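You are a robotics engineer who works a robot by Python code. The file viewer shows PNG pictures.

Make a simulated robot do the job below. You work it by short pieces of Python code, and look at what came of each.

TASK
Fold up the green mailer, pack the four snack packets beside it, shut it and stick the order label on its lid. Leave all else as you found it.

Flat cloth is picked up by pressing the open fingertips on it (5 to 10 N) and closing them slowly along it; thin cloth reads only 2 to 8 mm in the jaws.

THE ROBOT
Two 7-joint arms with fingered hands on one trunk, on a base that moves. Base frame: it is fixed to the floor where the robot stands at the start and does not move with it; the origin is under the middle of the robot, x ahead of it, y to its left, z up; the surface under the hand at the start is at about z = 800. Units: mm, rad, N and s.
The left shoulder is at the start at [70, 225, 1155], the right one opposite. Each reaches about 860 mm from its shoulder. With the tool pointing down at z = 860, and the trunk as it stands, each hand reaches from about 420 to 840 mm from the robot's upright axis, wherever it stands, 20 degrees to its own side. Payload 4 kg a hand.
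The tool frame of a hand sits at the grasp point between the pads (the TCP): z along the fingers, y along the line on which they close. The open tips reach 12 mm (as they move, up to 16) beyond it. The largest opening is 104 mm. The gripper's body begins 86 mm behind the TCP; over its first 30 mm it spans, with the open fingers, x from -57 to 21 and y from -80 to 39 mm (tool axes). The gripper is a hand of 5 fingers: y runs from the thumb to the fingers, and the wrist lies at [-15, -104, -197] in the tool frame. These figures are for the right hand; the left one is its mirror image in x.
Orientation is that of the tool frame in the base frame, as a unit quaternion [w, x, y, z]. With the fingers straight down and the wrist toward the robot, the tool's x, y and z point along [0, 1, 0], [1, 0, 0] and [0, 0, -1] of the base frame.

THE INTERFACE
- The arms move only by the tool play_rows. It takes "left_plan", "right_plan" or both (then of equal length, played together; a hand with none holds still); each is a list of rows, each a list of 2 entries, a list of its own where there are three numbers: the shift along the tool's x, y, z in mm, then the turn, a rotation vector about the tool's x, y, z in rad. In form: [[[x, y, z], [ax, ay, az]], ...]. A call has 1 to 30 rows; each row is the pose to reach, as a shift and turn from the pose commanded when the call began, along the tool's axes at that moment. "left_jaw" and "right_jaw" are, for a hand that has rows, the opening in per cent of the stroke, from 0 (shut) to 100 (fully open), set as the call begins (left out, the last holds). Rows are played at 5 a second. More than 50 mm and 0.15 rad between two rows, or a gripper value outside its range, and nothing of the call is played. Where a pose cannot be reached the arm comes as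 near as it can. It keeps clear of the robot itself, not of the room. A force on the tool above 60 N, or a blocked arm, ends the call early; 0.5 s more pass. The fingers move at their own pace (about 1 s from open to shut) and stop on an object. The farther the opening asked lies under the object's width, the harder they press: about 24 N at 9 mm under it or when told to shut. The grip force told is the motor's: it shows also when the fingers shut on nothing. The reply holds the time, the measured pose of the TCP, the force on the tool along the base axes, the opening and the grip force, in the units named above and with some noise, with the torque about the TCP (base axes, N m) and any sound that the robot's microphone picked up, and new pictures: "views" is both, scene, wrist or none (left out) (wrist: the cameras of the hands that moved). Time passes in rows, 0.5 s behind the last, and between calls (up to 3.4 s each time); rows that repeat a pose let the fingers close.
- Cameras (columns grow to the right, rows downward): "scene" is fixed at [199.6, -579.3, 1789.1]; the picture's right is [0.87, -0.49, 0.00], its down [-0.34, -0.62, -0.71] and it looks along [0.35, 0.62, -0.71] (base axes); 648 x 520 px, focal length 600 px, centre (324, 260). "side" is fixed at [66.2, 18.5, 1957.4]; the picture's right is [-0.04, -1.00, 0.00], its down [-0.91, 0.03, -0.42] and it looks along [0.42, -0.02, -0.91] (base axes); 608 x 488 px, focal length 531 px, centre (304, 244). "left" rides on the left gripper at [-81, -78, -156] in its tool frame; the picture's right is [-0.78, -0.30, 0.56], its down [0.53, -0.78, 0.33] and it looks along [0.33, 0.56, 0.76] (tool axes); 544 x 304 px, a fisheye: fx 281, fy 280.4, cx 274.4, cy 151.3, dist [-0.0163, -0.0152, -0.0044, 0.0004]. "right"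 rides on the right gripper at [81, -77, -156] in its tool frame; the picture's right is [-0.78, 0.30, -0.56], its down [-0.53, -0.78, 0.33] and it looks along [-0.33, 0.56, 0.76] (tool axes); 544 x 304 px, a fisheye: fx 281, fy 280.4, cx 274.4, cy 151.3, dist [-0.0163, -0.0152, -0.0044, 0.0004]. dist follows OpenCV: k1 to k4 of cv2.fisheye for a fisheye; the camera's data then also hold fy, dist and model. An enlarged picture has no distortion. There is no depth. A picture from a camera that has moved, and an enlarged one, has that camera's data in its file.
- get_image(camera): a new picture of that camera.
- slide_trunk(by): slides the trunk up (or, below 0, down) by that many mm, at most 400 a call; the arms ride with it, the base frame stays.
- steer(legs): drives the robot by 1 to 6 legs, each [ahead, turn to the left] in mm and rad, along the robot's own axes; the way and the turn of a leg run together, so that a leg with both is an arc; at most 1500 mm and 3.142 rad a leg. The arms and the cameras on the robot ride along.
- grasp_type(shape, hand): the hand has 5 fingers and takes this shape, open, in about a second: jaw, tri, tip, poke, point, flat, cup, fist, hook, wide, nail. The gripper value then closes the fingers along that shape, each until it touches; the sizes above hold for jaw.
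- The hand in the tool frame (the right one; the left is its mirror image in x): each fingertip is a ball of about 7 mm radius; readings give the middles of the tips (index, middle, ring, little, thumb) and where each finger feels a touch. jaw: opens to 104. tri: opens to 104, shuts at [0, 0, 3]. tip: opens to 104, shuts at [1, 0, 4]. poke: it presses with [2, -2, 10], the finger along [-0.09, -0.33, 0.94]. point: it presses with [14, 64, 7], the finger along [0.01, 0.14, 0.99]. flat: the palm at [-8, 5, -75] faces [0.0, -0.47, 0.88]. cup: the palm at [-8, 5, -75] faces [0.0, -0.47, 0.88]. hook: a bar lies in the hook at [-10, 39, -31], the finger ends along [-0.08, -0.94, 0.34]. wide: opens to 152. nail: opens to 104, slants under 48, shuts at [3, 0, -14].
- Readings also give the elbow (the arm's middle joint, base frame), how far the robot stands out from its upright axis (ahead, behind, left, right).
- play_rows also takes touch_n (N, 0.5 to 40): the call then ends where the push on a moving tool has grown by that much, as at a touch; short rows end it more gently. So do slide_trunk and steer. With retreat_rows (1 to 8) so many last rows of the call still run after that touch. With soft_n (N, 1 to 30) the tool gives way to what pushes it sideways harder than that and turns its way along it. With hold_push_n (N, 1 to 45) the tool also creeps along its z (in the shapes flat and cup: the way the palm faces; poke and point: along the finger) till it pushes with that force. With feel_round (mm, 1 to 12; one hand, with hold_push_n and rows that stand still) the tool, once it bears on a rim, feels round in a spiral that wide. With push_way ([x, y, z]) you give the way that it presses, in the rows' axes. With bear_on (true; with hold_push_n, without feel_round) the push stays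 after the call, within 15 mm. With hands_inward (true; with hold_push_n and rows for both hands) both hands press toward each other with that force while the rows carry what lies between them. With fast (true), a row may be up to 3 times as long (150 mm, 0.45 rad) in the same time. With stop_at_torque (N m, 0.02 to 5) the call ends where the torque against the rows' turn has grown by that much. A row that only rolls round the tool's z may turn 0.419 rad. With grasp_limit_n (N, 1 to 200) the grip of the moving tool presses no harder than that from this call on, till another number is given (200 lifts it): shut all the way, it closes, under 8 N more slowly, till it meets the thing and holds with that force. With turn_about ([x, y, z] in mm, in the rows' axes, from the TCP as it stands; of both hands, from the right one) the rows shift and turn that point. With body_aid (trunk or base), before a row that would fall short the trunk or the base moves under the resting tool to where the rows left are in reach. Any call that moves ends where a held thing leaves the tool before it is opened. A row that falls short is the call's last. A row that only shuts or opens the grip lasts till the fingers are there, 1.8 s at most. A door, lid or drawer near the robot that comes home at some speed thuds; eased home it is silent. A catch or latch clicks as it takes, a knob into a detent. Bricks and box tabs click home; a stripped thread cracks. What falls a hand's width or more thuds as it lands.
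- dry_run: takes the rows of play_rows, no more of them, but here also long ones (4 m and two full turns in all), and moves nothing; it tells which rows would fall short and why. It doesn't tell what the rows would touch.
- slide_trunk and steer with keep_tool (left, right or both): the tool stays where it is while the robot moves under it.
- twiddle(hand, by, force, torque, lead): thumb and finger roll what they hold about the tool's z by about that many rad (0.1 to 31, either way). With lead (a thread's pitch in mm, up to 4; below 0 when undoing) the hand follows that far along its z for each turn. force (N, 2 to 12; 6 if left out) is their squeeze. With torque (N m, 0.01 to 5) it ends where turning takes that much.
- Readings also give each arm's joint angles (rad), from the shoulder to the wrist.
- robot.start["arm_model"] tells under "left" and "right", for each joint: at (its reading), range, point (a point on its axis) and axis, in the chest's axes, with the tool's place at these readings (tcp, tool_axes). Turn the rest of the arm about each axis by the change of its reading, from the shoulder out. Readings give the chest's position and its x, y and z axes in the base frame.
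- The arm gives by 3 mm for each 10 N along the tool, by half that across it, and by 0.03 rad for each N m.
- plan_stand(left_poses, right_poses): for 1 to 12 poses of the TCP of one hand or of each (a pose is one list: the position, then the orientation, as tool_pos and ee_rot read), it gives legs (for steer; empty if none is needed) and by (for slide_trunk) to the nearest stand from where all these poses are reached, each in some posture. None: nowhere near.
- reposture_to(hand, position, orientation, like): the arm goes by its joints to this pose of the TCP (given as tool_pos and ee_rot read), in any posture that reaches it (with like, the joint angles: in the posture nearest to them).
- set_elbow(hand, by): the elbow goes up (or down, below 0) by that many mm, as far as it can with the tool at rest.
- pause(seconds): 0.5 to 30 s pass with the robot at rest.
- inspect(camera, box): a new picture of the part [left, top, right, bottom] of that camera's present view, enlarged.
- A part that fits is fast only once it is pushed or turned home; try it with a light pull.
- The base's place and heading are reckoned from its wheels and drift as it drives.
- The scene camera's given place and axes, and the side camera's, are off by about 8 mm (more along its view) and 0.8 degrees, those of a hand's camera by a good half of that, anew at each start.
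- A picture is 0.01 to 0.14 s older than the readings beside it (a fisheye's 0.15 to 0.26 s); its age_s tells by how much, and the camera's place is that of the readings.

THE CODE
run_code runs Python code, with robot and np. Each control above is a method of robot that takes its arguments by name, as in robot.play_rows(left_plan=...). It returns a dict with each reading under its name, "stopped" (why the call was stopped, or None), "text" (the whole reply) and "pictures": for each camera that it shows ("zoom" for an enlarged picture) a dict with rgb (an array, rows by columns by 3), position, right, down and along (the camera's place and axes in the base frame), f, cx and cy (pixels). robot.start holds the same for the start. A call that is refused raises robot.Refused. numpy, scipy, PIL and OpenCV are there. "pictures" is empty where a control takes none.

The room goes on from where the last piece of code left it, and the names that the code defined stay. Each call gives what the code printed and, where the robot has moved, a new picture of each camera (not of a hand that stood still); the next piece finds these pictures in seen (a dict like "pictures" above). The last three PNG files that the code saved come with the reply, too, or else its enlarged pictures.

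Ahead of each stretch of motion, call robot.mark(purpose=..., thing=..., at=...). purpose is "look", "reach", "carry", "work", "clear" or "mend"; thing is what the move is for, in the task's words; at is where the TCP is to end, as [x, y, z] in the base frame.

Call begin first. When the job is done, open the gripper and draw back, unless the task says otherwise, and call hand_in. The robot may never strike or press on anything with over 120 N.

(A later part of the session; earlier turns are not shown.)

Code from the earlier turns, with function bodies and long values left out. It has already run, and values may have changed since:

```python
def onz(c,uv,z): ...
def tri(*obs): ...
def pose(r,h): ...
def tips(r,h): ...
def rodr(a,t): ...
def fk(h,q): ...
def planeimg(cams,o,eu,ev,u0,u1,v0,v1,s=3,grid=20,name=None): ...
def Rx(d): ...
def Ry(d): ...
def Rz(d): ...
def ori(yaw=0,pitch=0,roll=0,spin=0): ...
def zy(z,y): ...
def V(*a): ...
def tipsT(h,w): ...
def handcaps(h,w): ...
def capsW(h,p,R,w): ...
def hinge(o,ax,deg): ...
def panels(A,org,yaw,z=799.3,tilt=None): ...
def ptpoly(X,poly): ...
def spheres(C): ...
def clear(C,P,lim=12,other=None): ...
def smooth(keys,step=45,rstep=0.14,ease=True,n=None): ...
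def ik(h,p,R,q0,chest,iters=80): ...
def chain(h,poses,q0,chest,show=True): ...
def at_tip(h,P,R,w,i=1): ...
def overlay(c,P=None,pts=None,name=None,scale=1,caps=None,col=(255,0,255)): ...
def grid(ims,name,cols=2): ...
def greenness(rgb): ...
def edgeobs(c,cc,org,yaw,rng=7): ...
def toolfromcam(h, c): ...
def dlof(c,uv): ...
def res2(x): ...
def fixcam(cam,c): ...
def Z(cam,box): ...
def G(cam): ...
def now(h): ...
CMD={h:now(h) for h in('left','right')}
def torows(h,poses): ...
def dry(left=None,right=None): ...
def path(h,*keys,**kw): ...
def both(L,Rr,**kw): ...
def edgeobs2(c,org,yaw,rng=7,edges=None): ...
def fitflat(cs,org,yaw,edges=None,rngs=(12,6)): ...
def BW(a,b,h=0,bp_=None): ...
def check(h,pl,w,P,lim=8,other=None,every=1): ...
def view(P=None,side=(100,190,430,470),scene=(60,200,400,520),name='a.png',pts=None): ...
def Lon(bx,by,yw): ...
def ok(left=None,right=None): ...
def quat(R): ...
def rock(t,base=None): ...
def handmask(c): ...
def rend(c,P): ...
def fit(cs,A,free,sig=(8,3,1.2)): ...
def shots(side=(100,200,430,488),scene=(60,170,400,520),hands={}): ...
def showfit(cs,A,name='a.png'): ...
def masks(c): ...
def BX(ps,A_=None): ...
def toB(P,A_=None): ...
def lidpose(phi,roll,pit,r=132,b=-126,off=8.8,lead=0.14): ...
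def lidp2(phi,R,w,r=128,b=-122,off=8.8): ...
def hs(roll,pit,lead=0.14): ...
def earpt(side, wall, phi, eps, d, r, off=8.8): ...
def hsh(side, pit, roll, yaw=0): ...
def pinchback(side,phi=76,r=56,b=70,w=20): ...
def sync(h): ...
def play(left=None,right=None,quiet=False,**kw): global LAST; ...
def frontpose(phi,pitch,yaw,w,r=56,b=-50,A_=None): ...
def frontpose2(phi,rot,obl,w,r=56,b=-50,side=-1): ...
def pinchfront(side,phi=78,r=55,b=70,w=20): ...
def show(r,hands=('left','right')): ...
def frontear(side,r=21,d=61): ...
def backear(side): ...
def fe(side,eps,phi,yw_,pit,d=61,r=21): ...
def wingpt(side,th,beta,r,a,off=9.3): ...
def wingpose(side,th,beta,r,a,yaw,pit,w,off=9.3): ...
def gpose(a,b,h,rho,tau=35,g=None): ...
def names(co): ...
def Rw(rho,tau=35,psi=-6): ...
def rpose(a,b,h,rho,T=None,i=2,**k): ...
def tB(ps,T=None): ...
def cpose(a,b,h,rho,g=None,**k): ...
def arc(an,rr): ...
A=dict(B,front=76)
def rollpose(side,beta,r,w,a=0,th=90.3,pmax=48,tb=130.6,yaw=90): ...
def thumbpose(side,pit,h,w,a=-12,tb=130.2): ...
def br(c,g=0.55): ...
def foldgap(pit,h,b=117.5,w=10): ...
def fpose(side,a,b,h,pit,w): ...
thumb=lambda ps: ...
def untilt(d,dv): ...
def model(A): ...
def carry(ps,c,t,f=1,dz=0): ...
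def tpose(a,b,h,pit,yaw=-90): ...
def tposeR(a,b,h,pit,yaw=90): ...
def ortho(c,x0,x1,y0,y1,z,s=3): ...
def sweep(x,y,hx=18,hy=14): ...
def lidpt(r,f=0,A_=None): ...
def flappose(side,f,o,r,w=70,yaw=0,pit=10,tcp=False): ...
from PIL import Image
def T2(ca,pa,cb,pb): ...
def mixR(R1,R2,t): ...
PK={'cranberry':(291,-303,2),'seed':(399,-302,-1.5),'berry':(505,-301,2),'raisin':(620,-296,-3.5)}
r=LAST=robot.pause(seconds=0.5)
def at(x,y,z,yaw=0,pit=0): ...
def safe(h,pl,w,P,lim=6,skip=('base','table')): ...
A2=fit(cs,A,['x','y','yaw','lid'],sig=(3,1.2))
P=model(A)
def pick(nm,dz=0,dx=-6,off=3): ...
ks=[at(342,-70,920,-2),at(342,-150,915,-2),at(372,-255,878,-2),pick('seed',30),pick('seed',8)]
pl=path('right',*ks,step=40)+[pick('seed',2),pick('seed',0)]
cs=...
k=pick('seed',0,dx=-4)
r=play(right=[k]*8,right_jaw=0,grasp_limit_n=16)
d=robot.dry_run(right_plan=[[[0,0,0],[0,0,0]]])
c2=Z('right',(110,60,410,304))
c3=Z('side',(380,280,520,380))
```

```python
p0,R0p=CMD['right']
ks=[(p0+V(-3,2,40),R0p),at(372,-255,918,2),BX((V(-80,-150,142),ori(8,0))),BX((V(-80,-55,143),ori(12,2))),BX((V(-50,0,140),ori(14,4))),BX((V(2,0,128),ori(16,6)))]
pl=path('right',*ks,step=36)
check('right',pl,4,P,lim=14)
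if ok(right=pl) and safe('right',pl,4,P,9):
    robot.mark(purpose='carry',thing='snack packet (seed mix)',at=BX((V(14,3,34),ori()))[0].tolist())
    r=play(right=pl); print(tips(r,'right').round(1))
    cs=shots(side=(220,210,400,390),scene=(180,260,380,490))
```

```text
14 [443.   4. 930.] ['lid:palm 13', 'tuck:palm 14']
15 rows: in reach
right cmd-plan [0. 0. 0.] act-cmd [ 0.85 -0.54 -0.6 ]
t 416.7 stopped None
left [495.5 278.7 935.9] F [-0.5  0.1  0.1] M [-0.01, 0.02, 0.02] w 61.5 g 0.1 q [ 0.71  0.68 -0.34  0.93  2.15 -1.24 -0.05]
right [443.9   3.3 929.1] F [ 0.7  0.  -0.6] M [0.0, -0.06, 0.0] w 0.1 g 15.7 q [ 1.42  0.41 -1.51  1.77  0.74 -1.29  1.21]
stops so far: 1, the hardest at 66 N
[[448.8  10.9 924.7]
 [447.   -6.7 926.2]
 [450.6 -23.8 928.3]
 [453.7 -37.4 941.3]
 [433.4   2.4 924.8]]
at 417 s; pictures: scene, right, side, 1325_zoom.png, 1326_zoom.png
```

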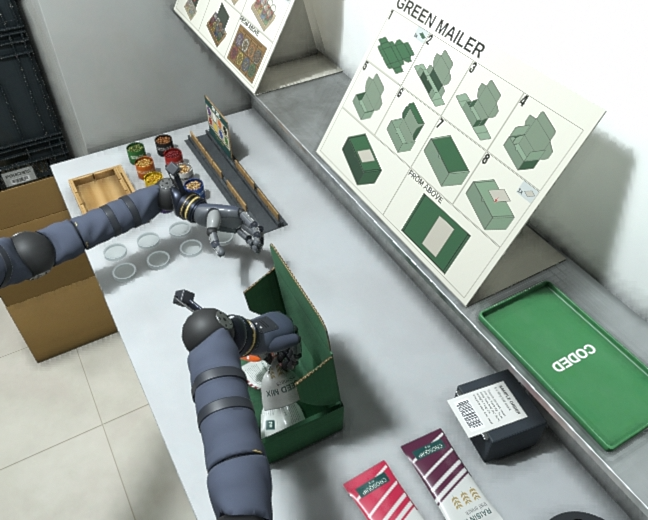

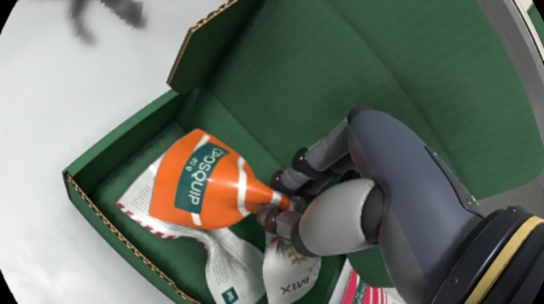

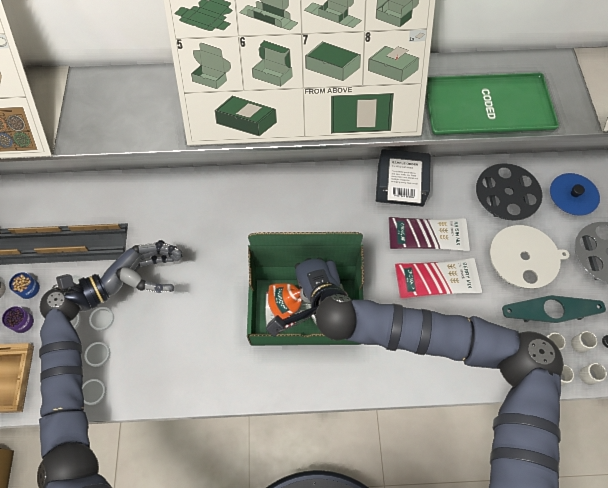

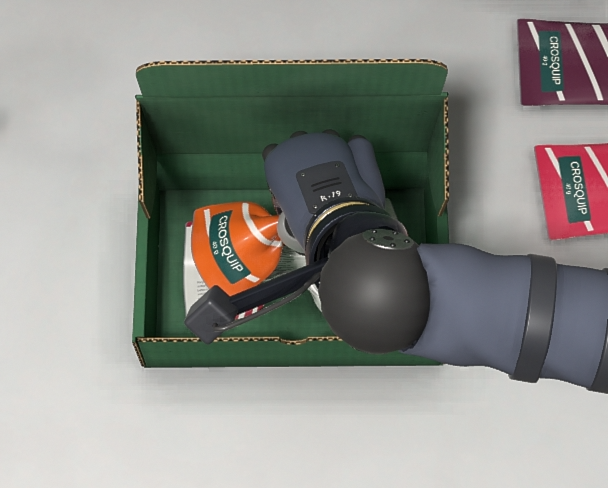

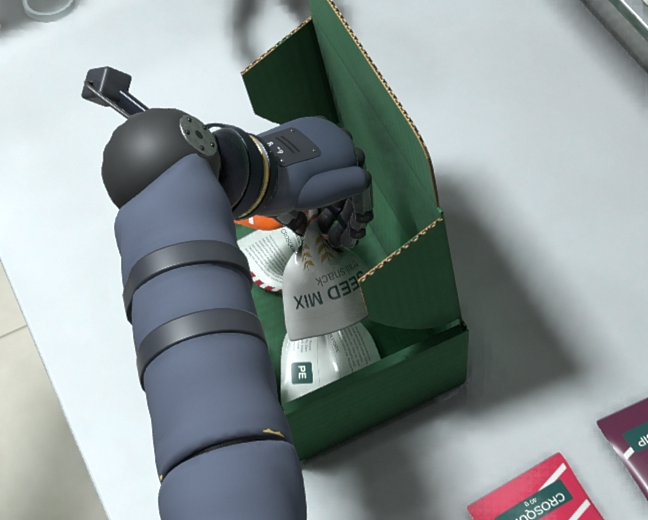

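```python
cr=G('right'); p,R=pose(LAST,'right')
for pa,pb in [((197,128),(196,210)),((149,213),(207,288))]:
    x,e=tri((cr,pa),(cs[0],pb)); print(toB(x).round(1),(R.T@(x-p)).round(1),e)
for z in (870,885,900):
    print(z,toB(onz(cs[1],(289,340),z)).round(0),toB(onz(cs[1],(367,317),z)).round(0))
print(toB(p))
for a_,pit,w in [(22,10,4),(22,14,4),(18,10,45),(14,10,50),(22,14,45)]:
    for hh in (35,60):
        print(a_,pit,w,hh,[x for x in clear(capsW('right',*BX((V(a_,5,hh),ori(14,pit))),w),P,16) if not x.startswith(('base','table'))])
Image.fromarray(Z('right',(110,60,410,304))['rgb']).save('ov.png')
```

```text
[ 15.7  77.3 106.7] [71.1 31.8 24. ] [1.44 1.44]
[-101.2   56.2  270.9] [  83.3  -68.2 -151.8] [3.76 3.76]
870 [-46. -58.  68.] [ 16. -67.  68.]
885 [-49. -67.  83.] [ 12. -76.  83.]
900 [-52. -76.  98.] [  8. -84.  98.]
[  2.87  -0.51 127.4 ]
22 10 4 35 ['back:m1 15', 'lid:palm 13']
22 10 4 60 ['lid:palm 10']
22 14 4 35 []
22 14 4 60 ['lid:m1 14']
18 10 45 35 ['back:m1 9', 'lid:m1 9']
18 10 45 60 ['back:r2 12', 'lid:m1 5']
14 10 50 35 ['back:m1 11', 'lid:m1 11']
14 10 50 60 ['back:r2 14', 'lid:m1 8']
22 14 45 35 ['back:m1 8', 'lid:m1 7']
22 14 45 60 ['back:r2 9', 'lid:m1 4']
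at 421 s; pictures: ov.png
```

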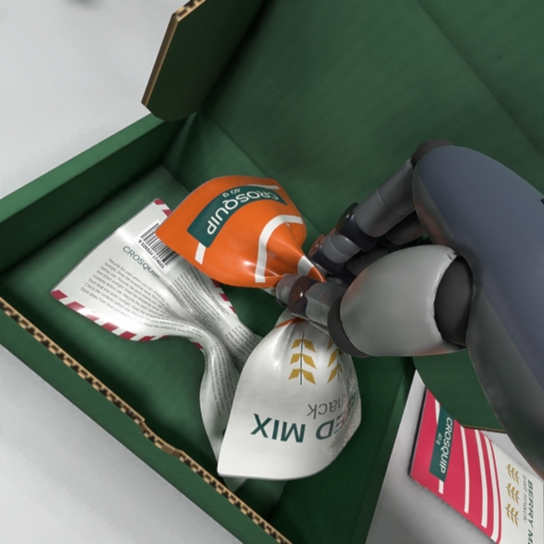

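```python
ks=[BX((V(12,0,98),ori(15,11))),BX((V(21,0,64),ori(14,14))),BX((V(25,2,33),ori(14,13)))]
pl=path('right',*ks,step=22,rstep=0.12)
if ok(right=pl) and safe('right',pl,4,P,9):
    r=play(right=pl); print(tips(r,'right').round(1))
    cs0=shots(side=(220,210,400,390),scene=(180,260,380,490))
    if not r['stopped']:
        pl=[BX((V(24,2,33),ori(14,13))),BX((V(20,2,35),ori(13,13))),BX((V(17,2,42),ori(12,13)))]
        pl+=smooth([pl[-1],BX((V(6,2,75),ori(9,11))),BX((V(-25,-5,108),ori(5,7))),BX((V(-80,-45,118),ori(2,2)))],step=34)
        if ok(right=pl) and safe('right',pl,[20,40]+[47]*30,P,6):
            robot.mark(purpose='clear',thing='snack packet (seed mix)',at=pl[-1][0].tolist())
            r=play(right=pl,right_jaw=45)
            cs=shots(side=(220,210,400,390),scene=(180,260,380,490))
```

```text
5 rows: in reach
right cmd-plan [0. 0. 0.] act-cmd [2.49 0.52 2.3 ]
t 425.7 stopped None
left [495.7 278.8 935.5] F [ 0.8 -0.3 -0.4] M [-0.02, 0.02, -0.04] w 61.5 g 0.1 q [ 0.71  0.67 -0.34  0.92  2.15 -1.24 -0.06]
right [468.6   5.4 837. ] F [-0.2 -0.2 -1.3] M [-0.02, 0.03, 0.05] w 0.1 g 16.0 q [ 1.23  0.38 -1.61  1.66  0.38 -1.13  1.36]
stops so far: 1, the hardest at 66 N
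[[477.6   8.5 833.8]
 [466.9  -6.1 834.1]
 [474.4 -21.9 836. ]
 [475.4 -36.  848.8]
 [461.1  14.9 832.9]]
8 rows: in reach
right cmd-plan [0. 0. 0.] act-cmd [-0.43 -0.42  1.1 ]
t 428.8 stopped None
left [495.8 278.7 935.8] F [ 0.6  0.8 -0.3] M [-0.01, 0.04, 0.0] w 61.5 g 0.1 q [ 0.71  0.67 -0.34  0.92  2.15 -1.24 -0.06]
right [358.8 -38.1 920.8] F [-0.4  0.   1.4] M [0.01, 0.01, 0.0] w 47.2 g 0.1 q [ 1.33  0.48 -1.47  2.08  0.7  -1.65  1.52]
stops so far: 1, the hardest at 66 N
at 429 s; pictures: scene, right, side, 1333_zoom.png, 1336_zoom.png, 1337_zoom.png
```

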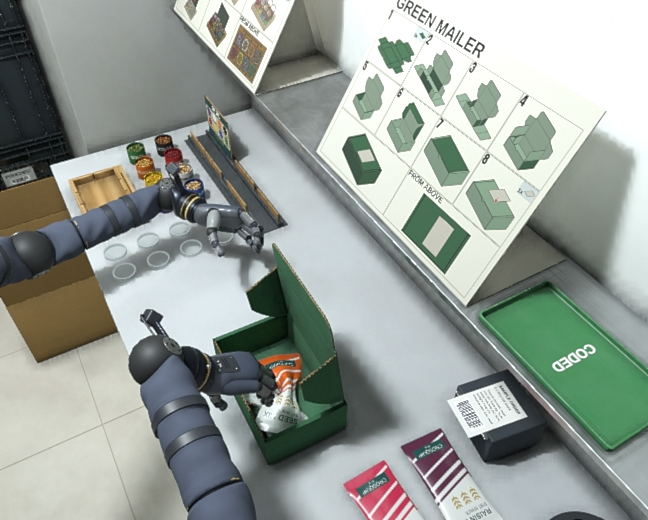

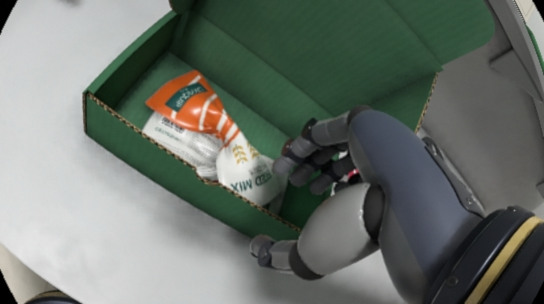

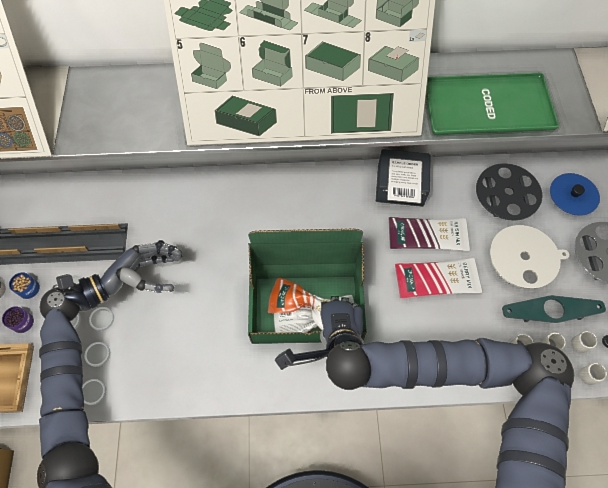

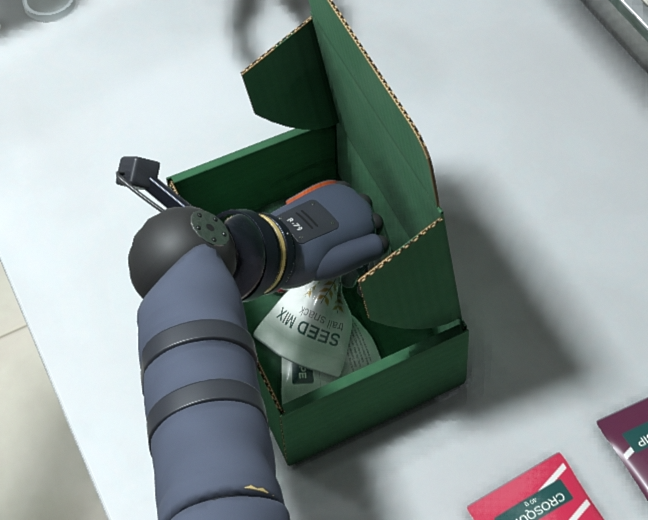

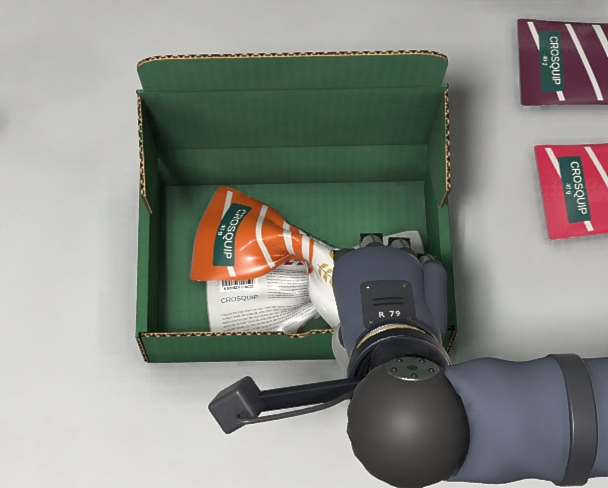

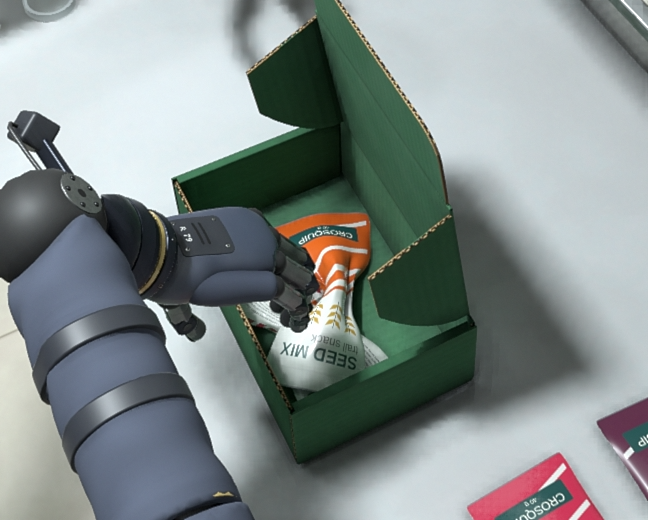

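```python
A2=fit(cs,A,['x','y','yaw','lid'],sig=(3,1.2)); A.update(A2); P=model(A)
ks=[at(348,-110,918,0),at(375,-195,908,1),at(455,-272,872,2),pick('berry',30,dx=-5),pick('berry',8,dx=-5)]
pl=path('right',*ks,step=40)+[pick('berry',2,dx=-5),pick('berry',0,dx=-5)]
check('right',pl,104,P,lim=14)
if ok(right=pl) and safe('right',pl,104,P,8):
    robot.mark(purpose='reach',thing='snack packet (berry mix)',at=pl[-1][0].tolist())
    r=play(right=pl,right_jaw=100); print(tips(r,'right').round(1))
    cs=shots(side=(230,215,390,365),scene=(200,300,350,470))
```

```text
{'x': 446.3, 'y': 2.6, 'yaw': -1.6, 'lid': 8.9} cost 1454
10 [ 500. -298.  818.] ['table:m3 7']
11 [ 500. -298.  812.] ['table:m3 1']
12 [ 500. -298.  810.] ['table:m3 -1']
13 rows: in reach
right cmd-plan [0. 0. 0.] act-cmd [0.7  0.58 0.2 ]
t 432.5 stopped None
left [495.2 278.8 936. ] F [ 0.7  0.2 -0.4] M [0.01, 0.02, 0.0] w 61.5 g 0.0 q [ 0.71  0.67 -0.34  0.92  2.15 -1.24 -0.06]
right [ 500.6 -297.6  810.2] F [-1.6 -0.4  3.8] M [-0.05, -0.27, -0.07] w 101.2 g 0.1 q [ 1.17  0.91 -1.45  1.51  0.87 -0.85  0.8 ]
right_touch: [-, [-9.4, 61.5, 11.7], -, -, -] | stops so far: 1, the hardest at 66 N
[[ 559.7 -289.2  807.5]
 [ 558.4 -306.9  807.5]
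 [ 562.  -323.7  811.1]
 [ 558.4 -338.7  829.3]
 [ 442.3 -299.3  807.1]]
at 432 s; pictures: scene, right, side, 1341_zoom.png, 1342_zoom.png
```

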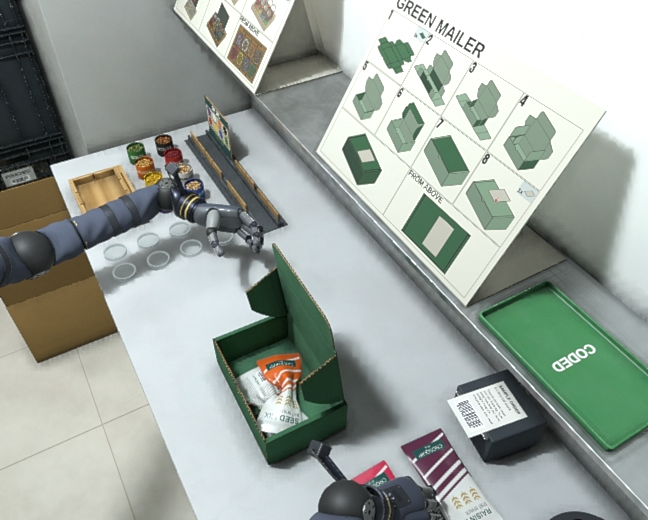

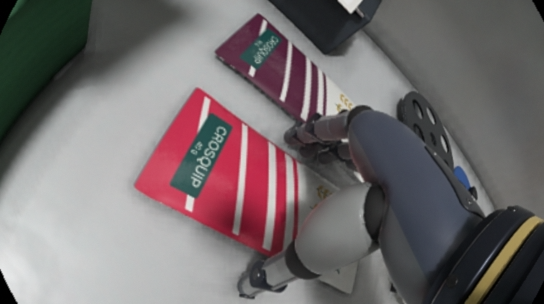

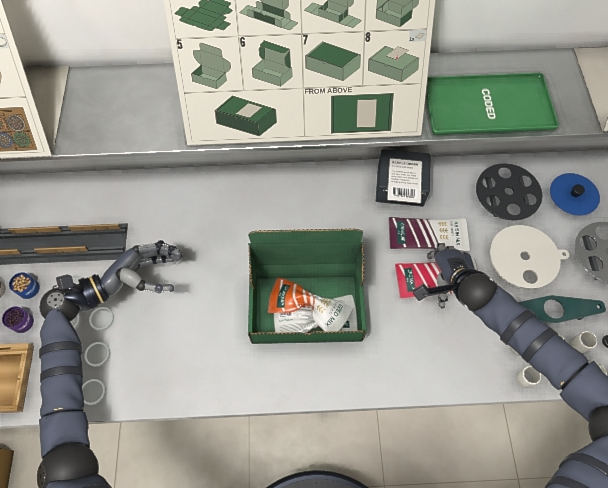

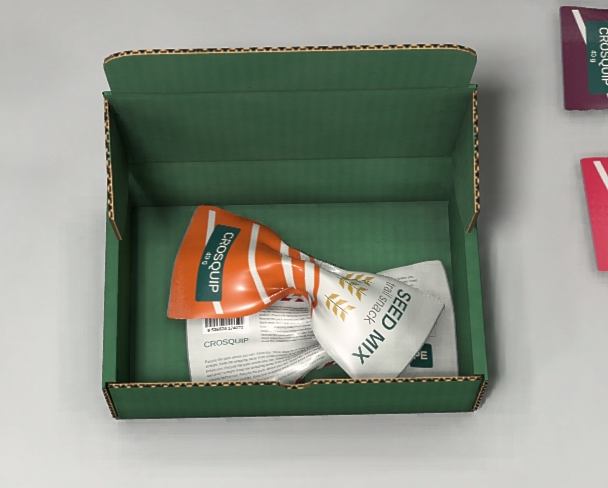

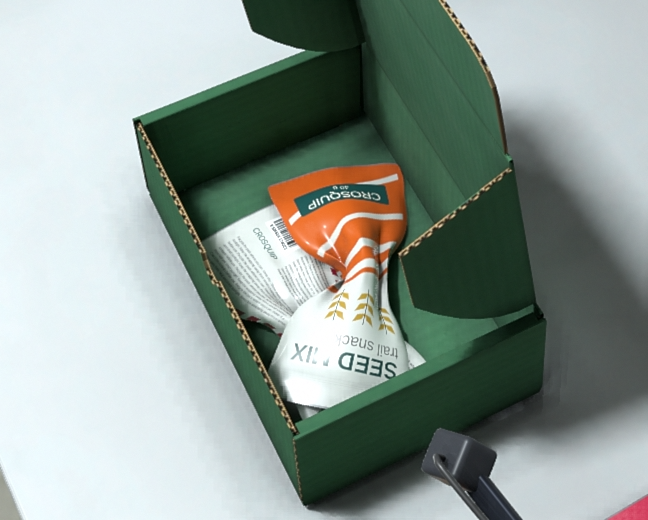

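```python
k=pick('berry',0,dx=-3)
r=play(right=[k]*8,right_jaw=0,grasp_limit_n=16); print(tips(r,'right').round(1))
c1,c2=cs
for nm,pa,pb in [('2 near-left',(168,317),(268,187)),('2 far-left',(200,206),(397,163)),('2 near-right',(367,395),(276,397)),('2 S',(405,293),(392,369)),('2 logo',(212,262),(338,197)),('2 waist',(312,272),(365,272)),('1 CROSQ',(226,340),(262,243)),('2 wheat',(345,305),(337,305))]:
    x,e=tri((c1,pa),(c2,pb)); print(nm,toB(x).round(0),e.round(1))
print(toB(onz(c1,(187,320),810)).round(0),toB(onz(c1,(440,261),810)).round(0))
```

```text
right cmd-plan [0. 0. 0.] act-cmd [0.9  1.01 2.7 ]
t 434.6 stopped None
left [495.4 278.9 935.8] F [-0.2  0.1  1.1] M [-0.02, 0.0, -0.02] w 61.5 g 0.1 q [ 0.71  0.67 -0.34  0.92  2.15 -1.24 -0.06]
right [ 502.8 -297.1  812.7] F [ 1.  -0.6  3. ] M [0.03, -0.01, -0.02] w 51.2 g 0.2 q [ 1.18  0.9  -1.44  1.5   0.89 -0.86  0.78]
left_mean force: [-0.06, -0.14, -0.03] | right_mean force: [0.7, 0.0, 3.06] | right_touch: [[10.8, 32.5, 11.9], -, -, -, [4.4, -37.3, 12.3]] | stops so far: 1, the hardest at 66 N
[[ 534.1 -289.8  808.8]
 [ 535.6 -307.3  808.9]
 [ 536.2 -324.1  811.8]
 [ 539.8 -336.9  823.7]
 [ 468.3 -298.4  809.9]]
2 near-left [-11.  87.   7.] [0.2 0.2]
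2 far-left [71. 66.  7.] [0.2 0.2]
2 near-right [-65. -48.  -2.] [0.2 0.2]
2 S [ -0. -76.  21.] [0. 0.]
2 logo [26. 57. 11.] [1.2 1.2]
2 waist [ 13. -12.  28.] [0.5 0.5]
1 CROSQ [-31.  47.  12.] [1.5 1.5]
2 wheat [-15. -34.  42.] [0.2 0.2]
[-13.  74.   8.] [  27. -102.    8.]
at 435 s; pictures: scene, right, side
```

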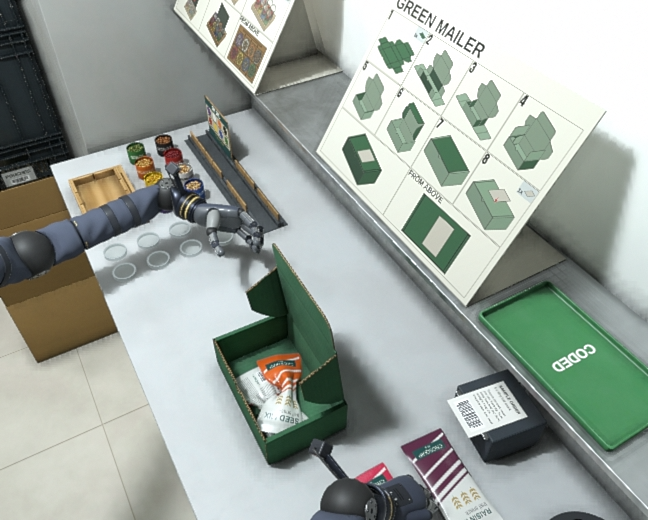

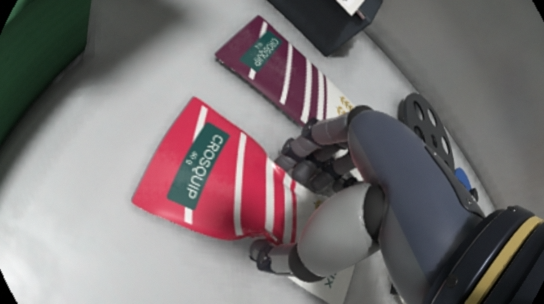

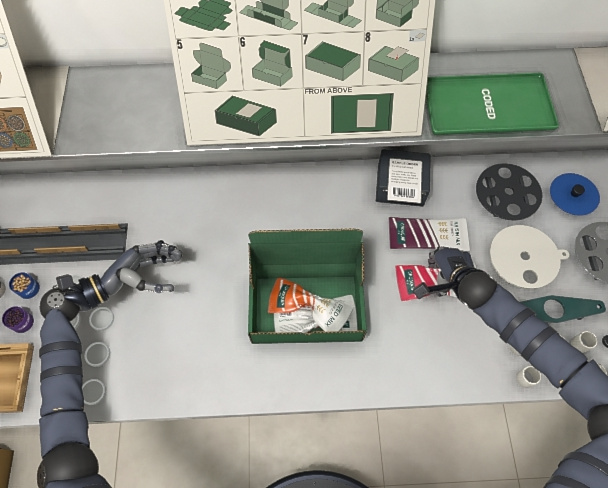

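```python
d=robot.dry_run(right_plan=[[[0,0,0],[0,0,0]]]); print(d['text'][:500])
c2_=Z('right',(110,60,410,304)); c3=Z('side',(370,230,510,330))
grid([Image.fromarray(c2_['rgb']),Image.fromarray(c3['rgb'])],'ov.png')
```

```text
every row is in reach
right fingertips at the last pose, as now bent (base frame): [[531.0, -291.0, 806.0], [505.0, -310.0, 805.0], [509.0, -326.0, 810.0], [547.0, -339.0, 823.0], [492.0, -297.0, 806.0]]
at 438 s; pictures: scene, right, side, ov.png
```

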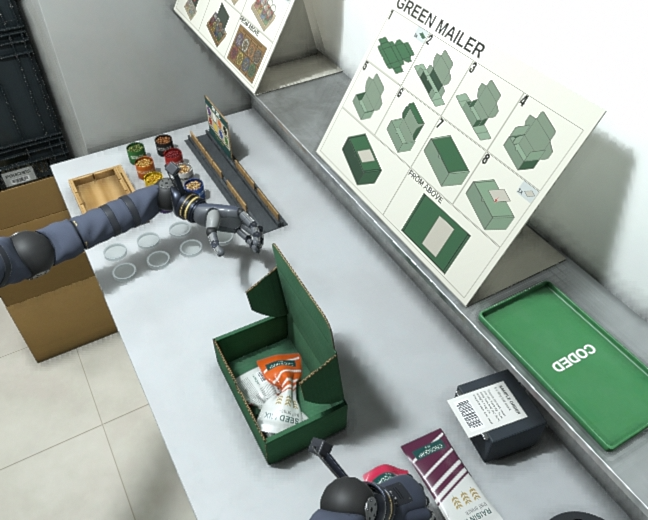

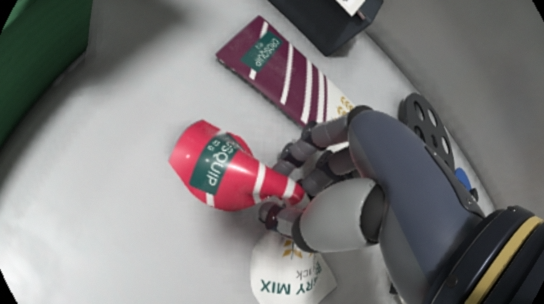

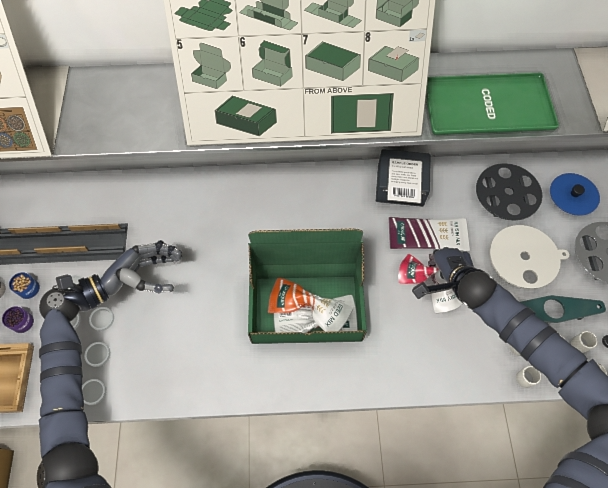

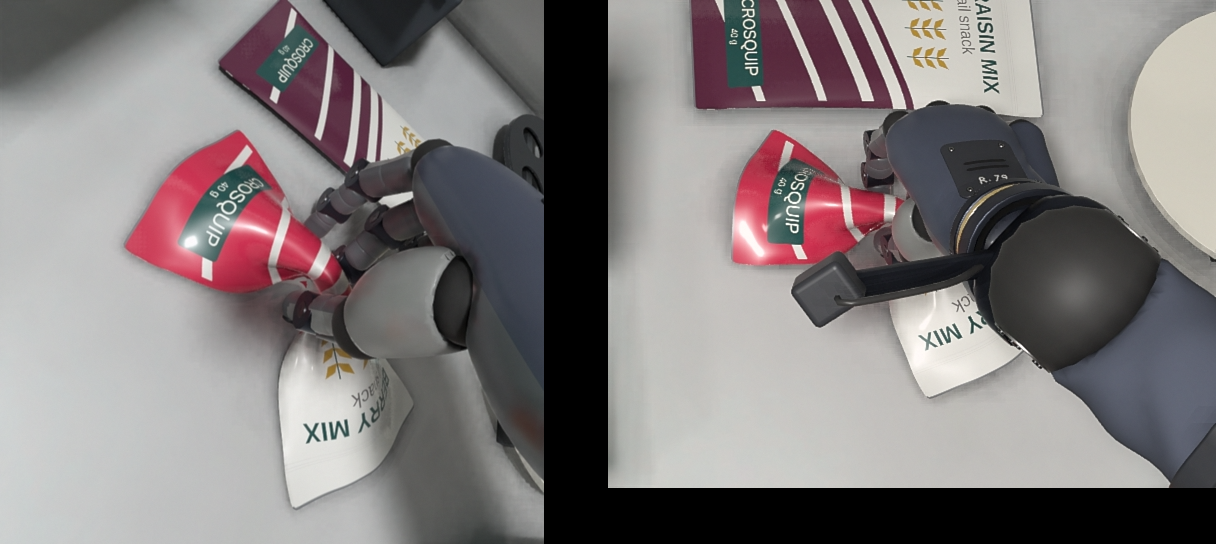

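```python
p0,R0p=CMD['right']
ks=[(p0+V(-6,2,40),R0p),at(432,-262,920,5),BX((V(-86,-160,144),ori(10,0))),BX((V(-92,-60,145),ori(18,2))),BX((V(-58,-2,142),ori(24,5))),BX((V(-10,0,130),ori(28,9)))]
pl=path('right',*ks,step=36)
check('right',pl,76,P,lim=14)
if ok(right=pl) and safe('right',pl,76,P,3):
    robot.mark(purpose='carry',thing='snack packet (berry mix)',at=BX((V(14,3,50),ori()))[0].tolist())
    r=play(right=pl); print(r['right_fingertips'])
    cs=shots(side=(220,210,400,390),scene=(180,260,380,490))
```

```text
15 [436.   3. 932.] ['lid:l3 11']
16 rows: in reach
right cmd-plan [0. 0. 0.] act-cmd [ 1.56 -0.25  1.1 ]
t 444.8 stopped None
left [495.8 278.8 935.6] F [ 0.   0.2 -0.4] M [0.02, -0.02, 0.0] w 61.5 g 0.1 q [ 0.71  0.67 -0.34  0.93  2.15 -1.24 -0.05]
right [437.9   2.6 932.8] F [-0.7  0.2  0. ] M [0.02, -0.04, -0.01] w 4.1 g 15.5 q [ 1.36  0.5  -1.46  1.83  0.74 -1.13  0.99]
stops so far: 1, the hardest at 66 N
[[5.1, 23.8, 3.5], [-11.5, 0.1, 4.5], [-28.2, 7.8, 0.0], [-43.4, 41.0, -12.4], [7.7, 5.7, -1.4]]
at 445 s; pictures: scene, right, side, 1352_zoom.png, 1353_zoom.png
```

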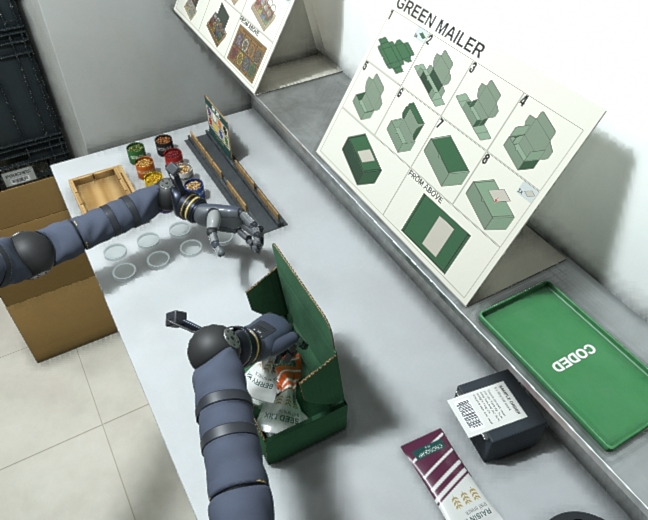

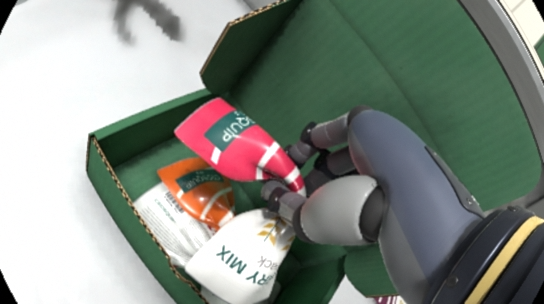

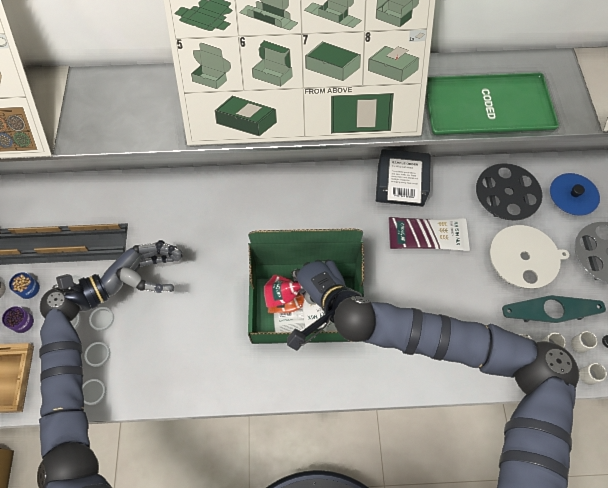

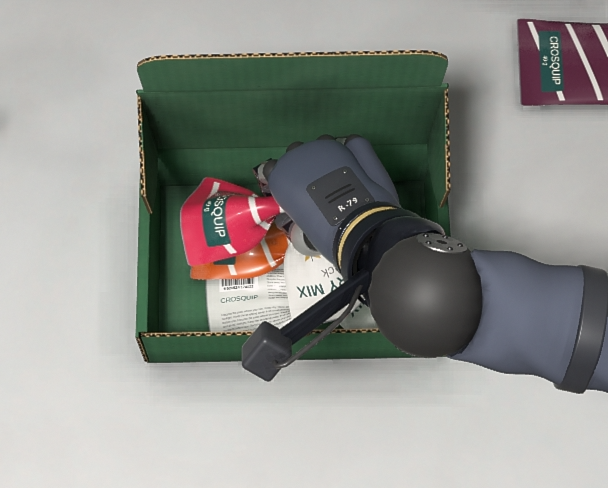

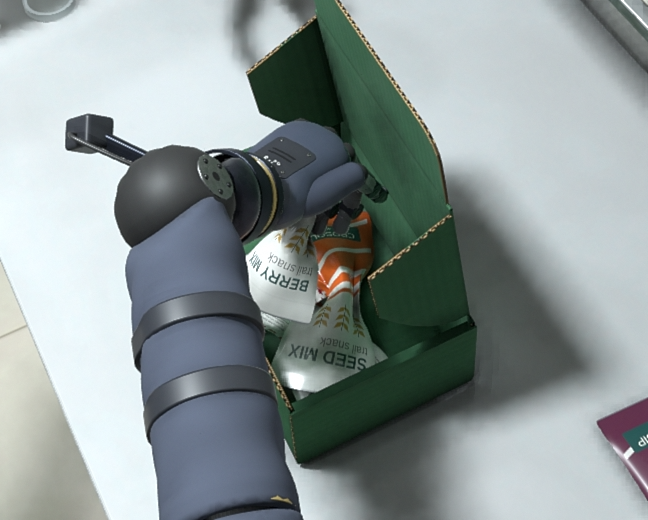

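```python
cr=G('right'); p,R=pose(LAST,'right'); print(toB(p))
for pa,pb in [((174,130),(188,265)),((218,97),(206,178)),((186,268),(293,322)),((228,262),(305,291))]:
    x,e=tri((cr,pa),(cs[0],pb)); print(toB(x).round(1),(R.T@(x-p)).round(1),e)
for z in (850,870,885,900):
    print(z,toB(onz(cs[1],(311,323),z)).round(0))
cz=Z('right',(130,70,380,304)); cl=Z('left',(310,170,450,304))
grid([Image.fromarray(cz['rgb']),Image.fromarray(cl['rgb'])],'ov.png')
```

```text
[ -8.44  -0.21 131.1 ]
[-37.2  80.7 122.6] [84.9 11.3 10.4] [0.59 0.59]
[ 23.7  80.3 122.1] [55.8 64.1 19.3] [14.16 14.16]
[-75.8   3.3  99.6] [ 35. -62.  22.] [0.19 0.19]
[-59.6  -6.2 122.9] [ 18.9 -48.7   0.6] [0.9 0.9]
850 [-27. -39.  48.]
870 [-31. -51.  68.]
885 [-35. -60.  83.]
900 [-38. -68.  98.]
at 447 s; pictures: ov.png
```

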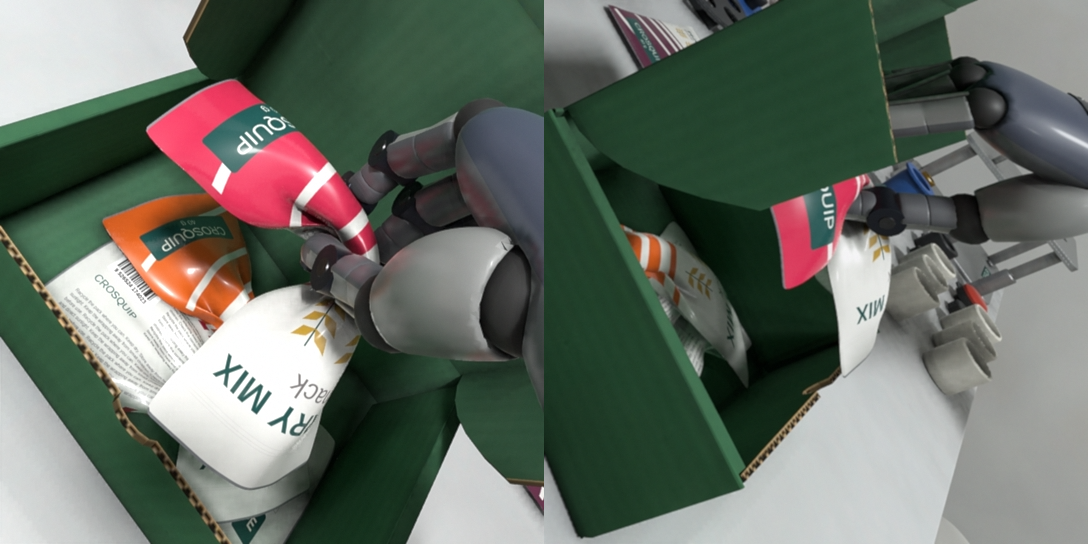

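```python
ks=[BX((V(-2,-14,108),ori(40,9))),BX((V(3,-20,84),ori(46,9))),BX((V(5,-8,62),ori(46,8))),BX((V(5,3,51),ori(44,7)))]
pl=path('right',*ks,step=22,rstep=0.12)
check('right',pl,70,P,lim=12)
pl2=[BX((V(5,3,51),ori(44,7))),BX((V(4,3,53),ori(43,7))),BX((V(2,3,62),ori(41,7)))]
pl2+=smooth([pl2[-1],BX((V(-8,2,95),ori(33,7))),BX((V(-40,-8,118),ori(22,5))),BX((V(-88,-55,122),ori(10,2)))],step=34)
check('right',pl2,52,P,lim=12)
ok(right=pl)
```

```text
0 [439.  -4. 925.] ['lid:l3 10']
1 [444. -11. 910.] ['lid:l3 6']
2 [449. -17. 884.] ['lid:l3 4', 'dustR:cuff 10']
3 [451.  -5. 864.] ['back:l3 7', 'lid:l3 5', 'dustR:cuff 5']
4 [451.   5. 853.] ['back:l3 6', 'lid:l2 7']
0 [451.   5. 853.] ['back:l3 12', 'lid:palm 9']
1 [450.   5. 855.] ['lid:palm 10']
2 [448.   6. 864.] ['lid:palm 11']
5 rows: in reach
at 447 s; pictures: scene, side
```

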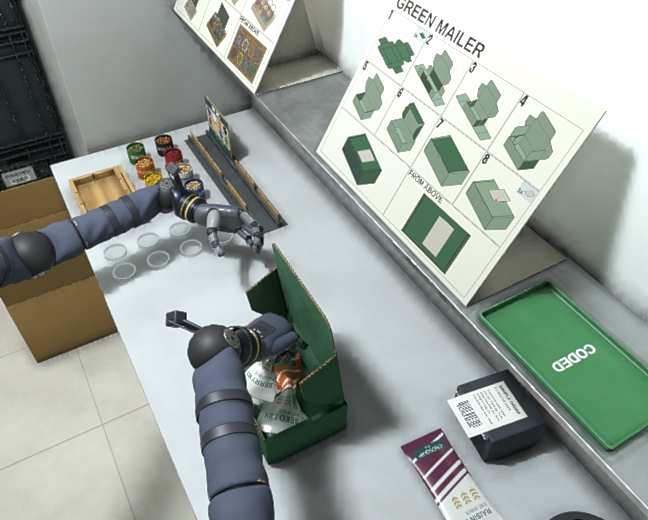

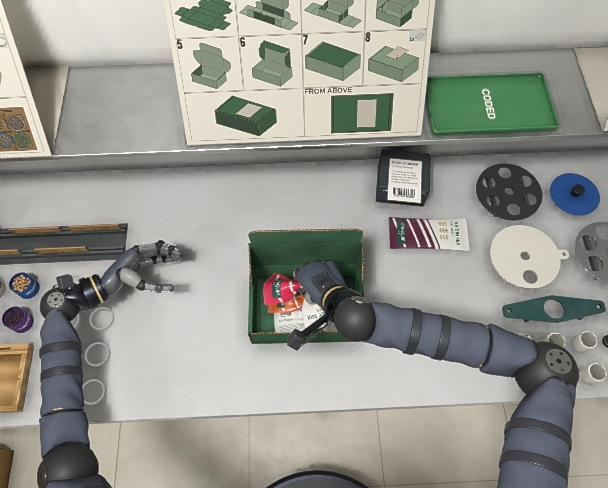

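```python
ks=[BX((V(-5,-9,108),ori(37,10))),BX((V(0,-12,84),ori(40,10))),BX((V(3,-3,62),ori(40,9))),BX((V(4,4,51),ori(39,8)))]
pl=path('right',*ks,step=22,rstep=0.12)
check('right',pl,70,P,lim=12)
if ok(right=pl) and safe('right',pl,70,P,7):
    r=play(right=pl); print(r['right_fingertips'])
    cs=shots(side=(220,210,400,390),scene=(180,260,380,490))
```

```text
0 [438.  -2. 922.] ['lid:l3 12']
1 [442.  -7. 906.] ['lid:l3 10']
2 [447.  -9. 882.] ['lid:l3 8']
3 [449.  -1. 864.] ['back:l3 11', 'lid:l3 8']
4 [450.   6. 853.] ['back:l3 8', 'lid:l3 9']
5 rows: in reach
right cmd-plan [0. 0. 0.] act-cmd [ 0.05 -1.06 -0.2 ]
t 448.0 stopped None
left [495.9 278.9 935.5] F [0.5 0.7 0. ] M [0.01, -0.04, -0.01] w 61.5 g 0.1 q [ 0.71  0.68 -0.34  0.93  2.15 -1.24 -0.05]
right [450.5   5.4 852.5] F [-0.3  0.6 -0.4] M [0.0, -0.06, -0.01] w 4.1 g 16.1 q [ 1.26  0.49 -1.54  1.66  0.8  -0.84  0.74]
stops so far: 1, the hardest at 66 N
[[5.1, 23.8, 3.5], [-11.5, 0.1, 4.5], [-28.2, 7.8, 0.0], [-43.4, 41.0, -12.4], [8.1, 7.0, -1.3]]
at 448 s; pictures: scene, right, side, 1362_zoom.png, 1363_zoom.png
```

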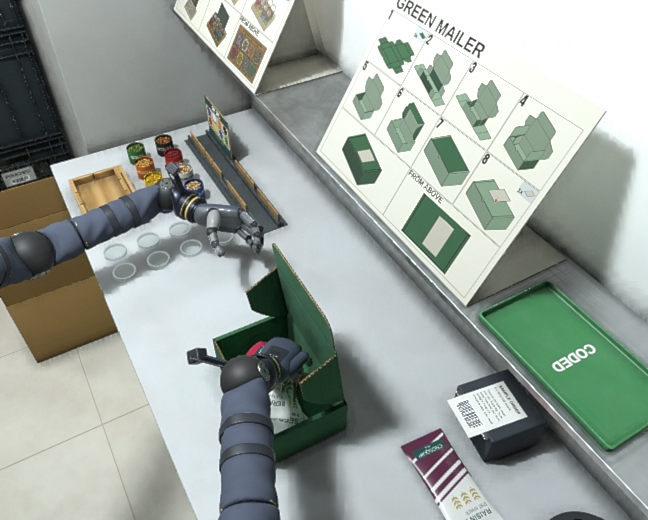

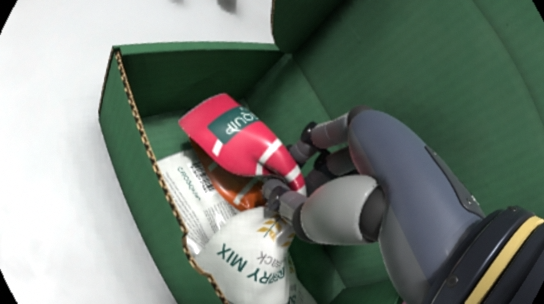

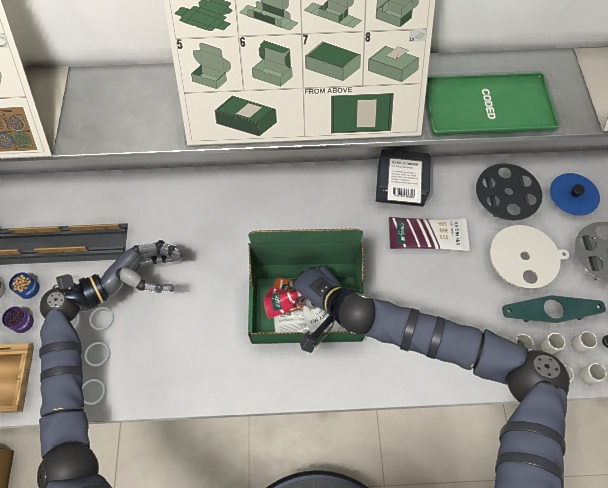

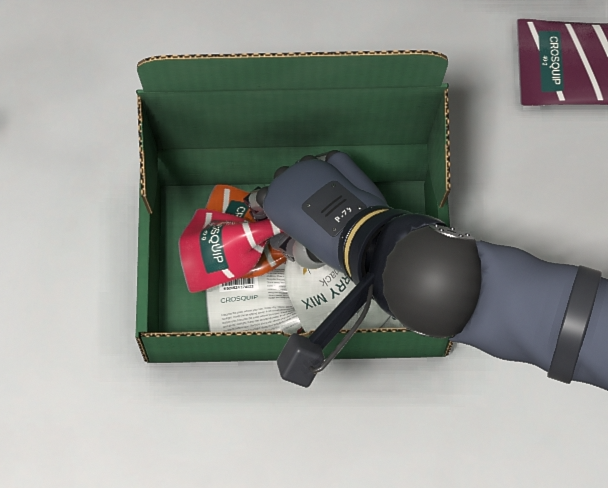

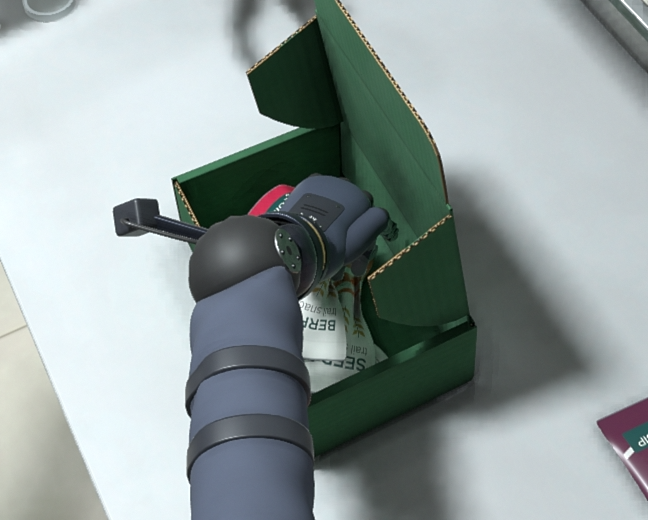

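```python
pl2=[BX((V(6,5,52),ori(39,8))),BX((V(9,7,55),ori(37,9))),BX((V(9,8,66),ori(35,10)))]
pl2+=smooth([pl2[-1],BX((V(0,6,98),ori(30,10))),BX((V(-36,-4,120),ori(21,6))),BX((V(-88,-55,122),ori(10,2)))],step=32)
check('right',pl2,36,P,lim=12)
if ok(right=pl2) and safe('right',pl2,[60,45]+[38]*30,P,5):
    robot.mark(purpose='clear',thing='snack packet (berry mix)',at=pl2[-1][0].tolist())
    r=play(right=pl2,right_jaw=35); print(r['right_fingertips'])
    cs=shots(side=(220,210,400,390),scene=(200,300,350,470))
```

```text
0 [452.   7. 854.] ['lid:palm 11']
1 [456.   9. 857.] ['lid:palm 9']
2 [456.  10. 868.] ['lid:palm 10']
8 rows: in reach
right cmd-plan [0. 0. 0.] act-cmd [ 0.27  1.84 -1.5 ]
t 450.6 stopped None
left [498.3 279.4 935.7] F [-0.4 -0.4 -1. ] M [0.04, 0.02, 0.01] w 61.5 g 0.0 q [ 0.71  0.67 -0.34  0.92  2.15 -1.24 -0.06]
right [357.1 -48.1 922.2] F [-0.3  0.5  0. ] M [0.0, 0.01, 0.0] w 36.7 g 0.0 q [ 1.32  0.57 -1.44  2.12  0.72 -1.53  1.35]
stops so far: 1, the hardest at 66 N
[[5.6, 25.3, 3.4], [-10.5, 25.7, 3.6], [-28.3, 25.7, -0.1], [-41.6, 26.6, -12.4], [-0.2, -26.9, 2.9]]
at 451 s; pictures: scene, right, side, 1367_zoom.png, 1368_zoom.png
```

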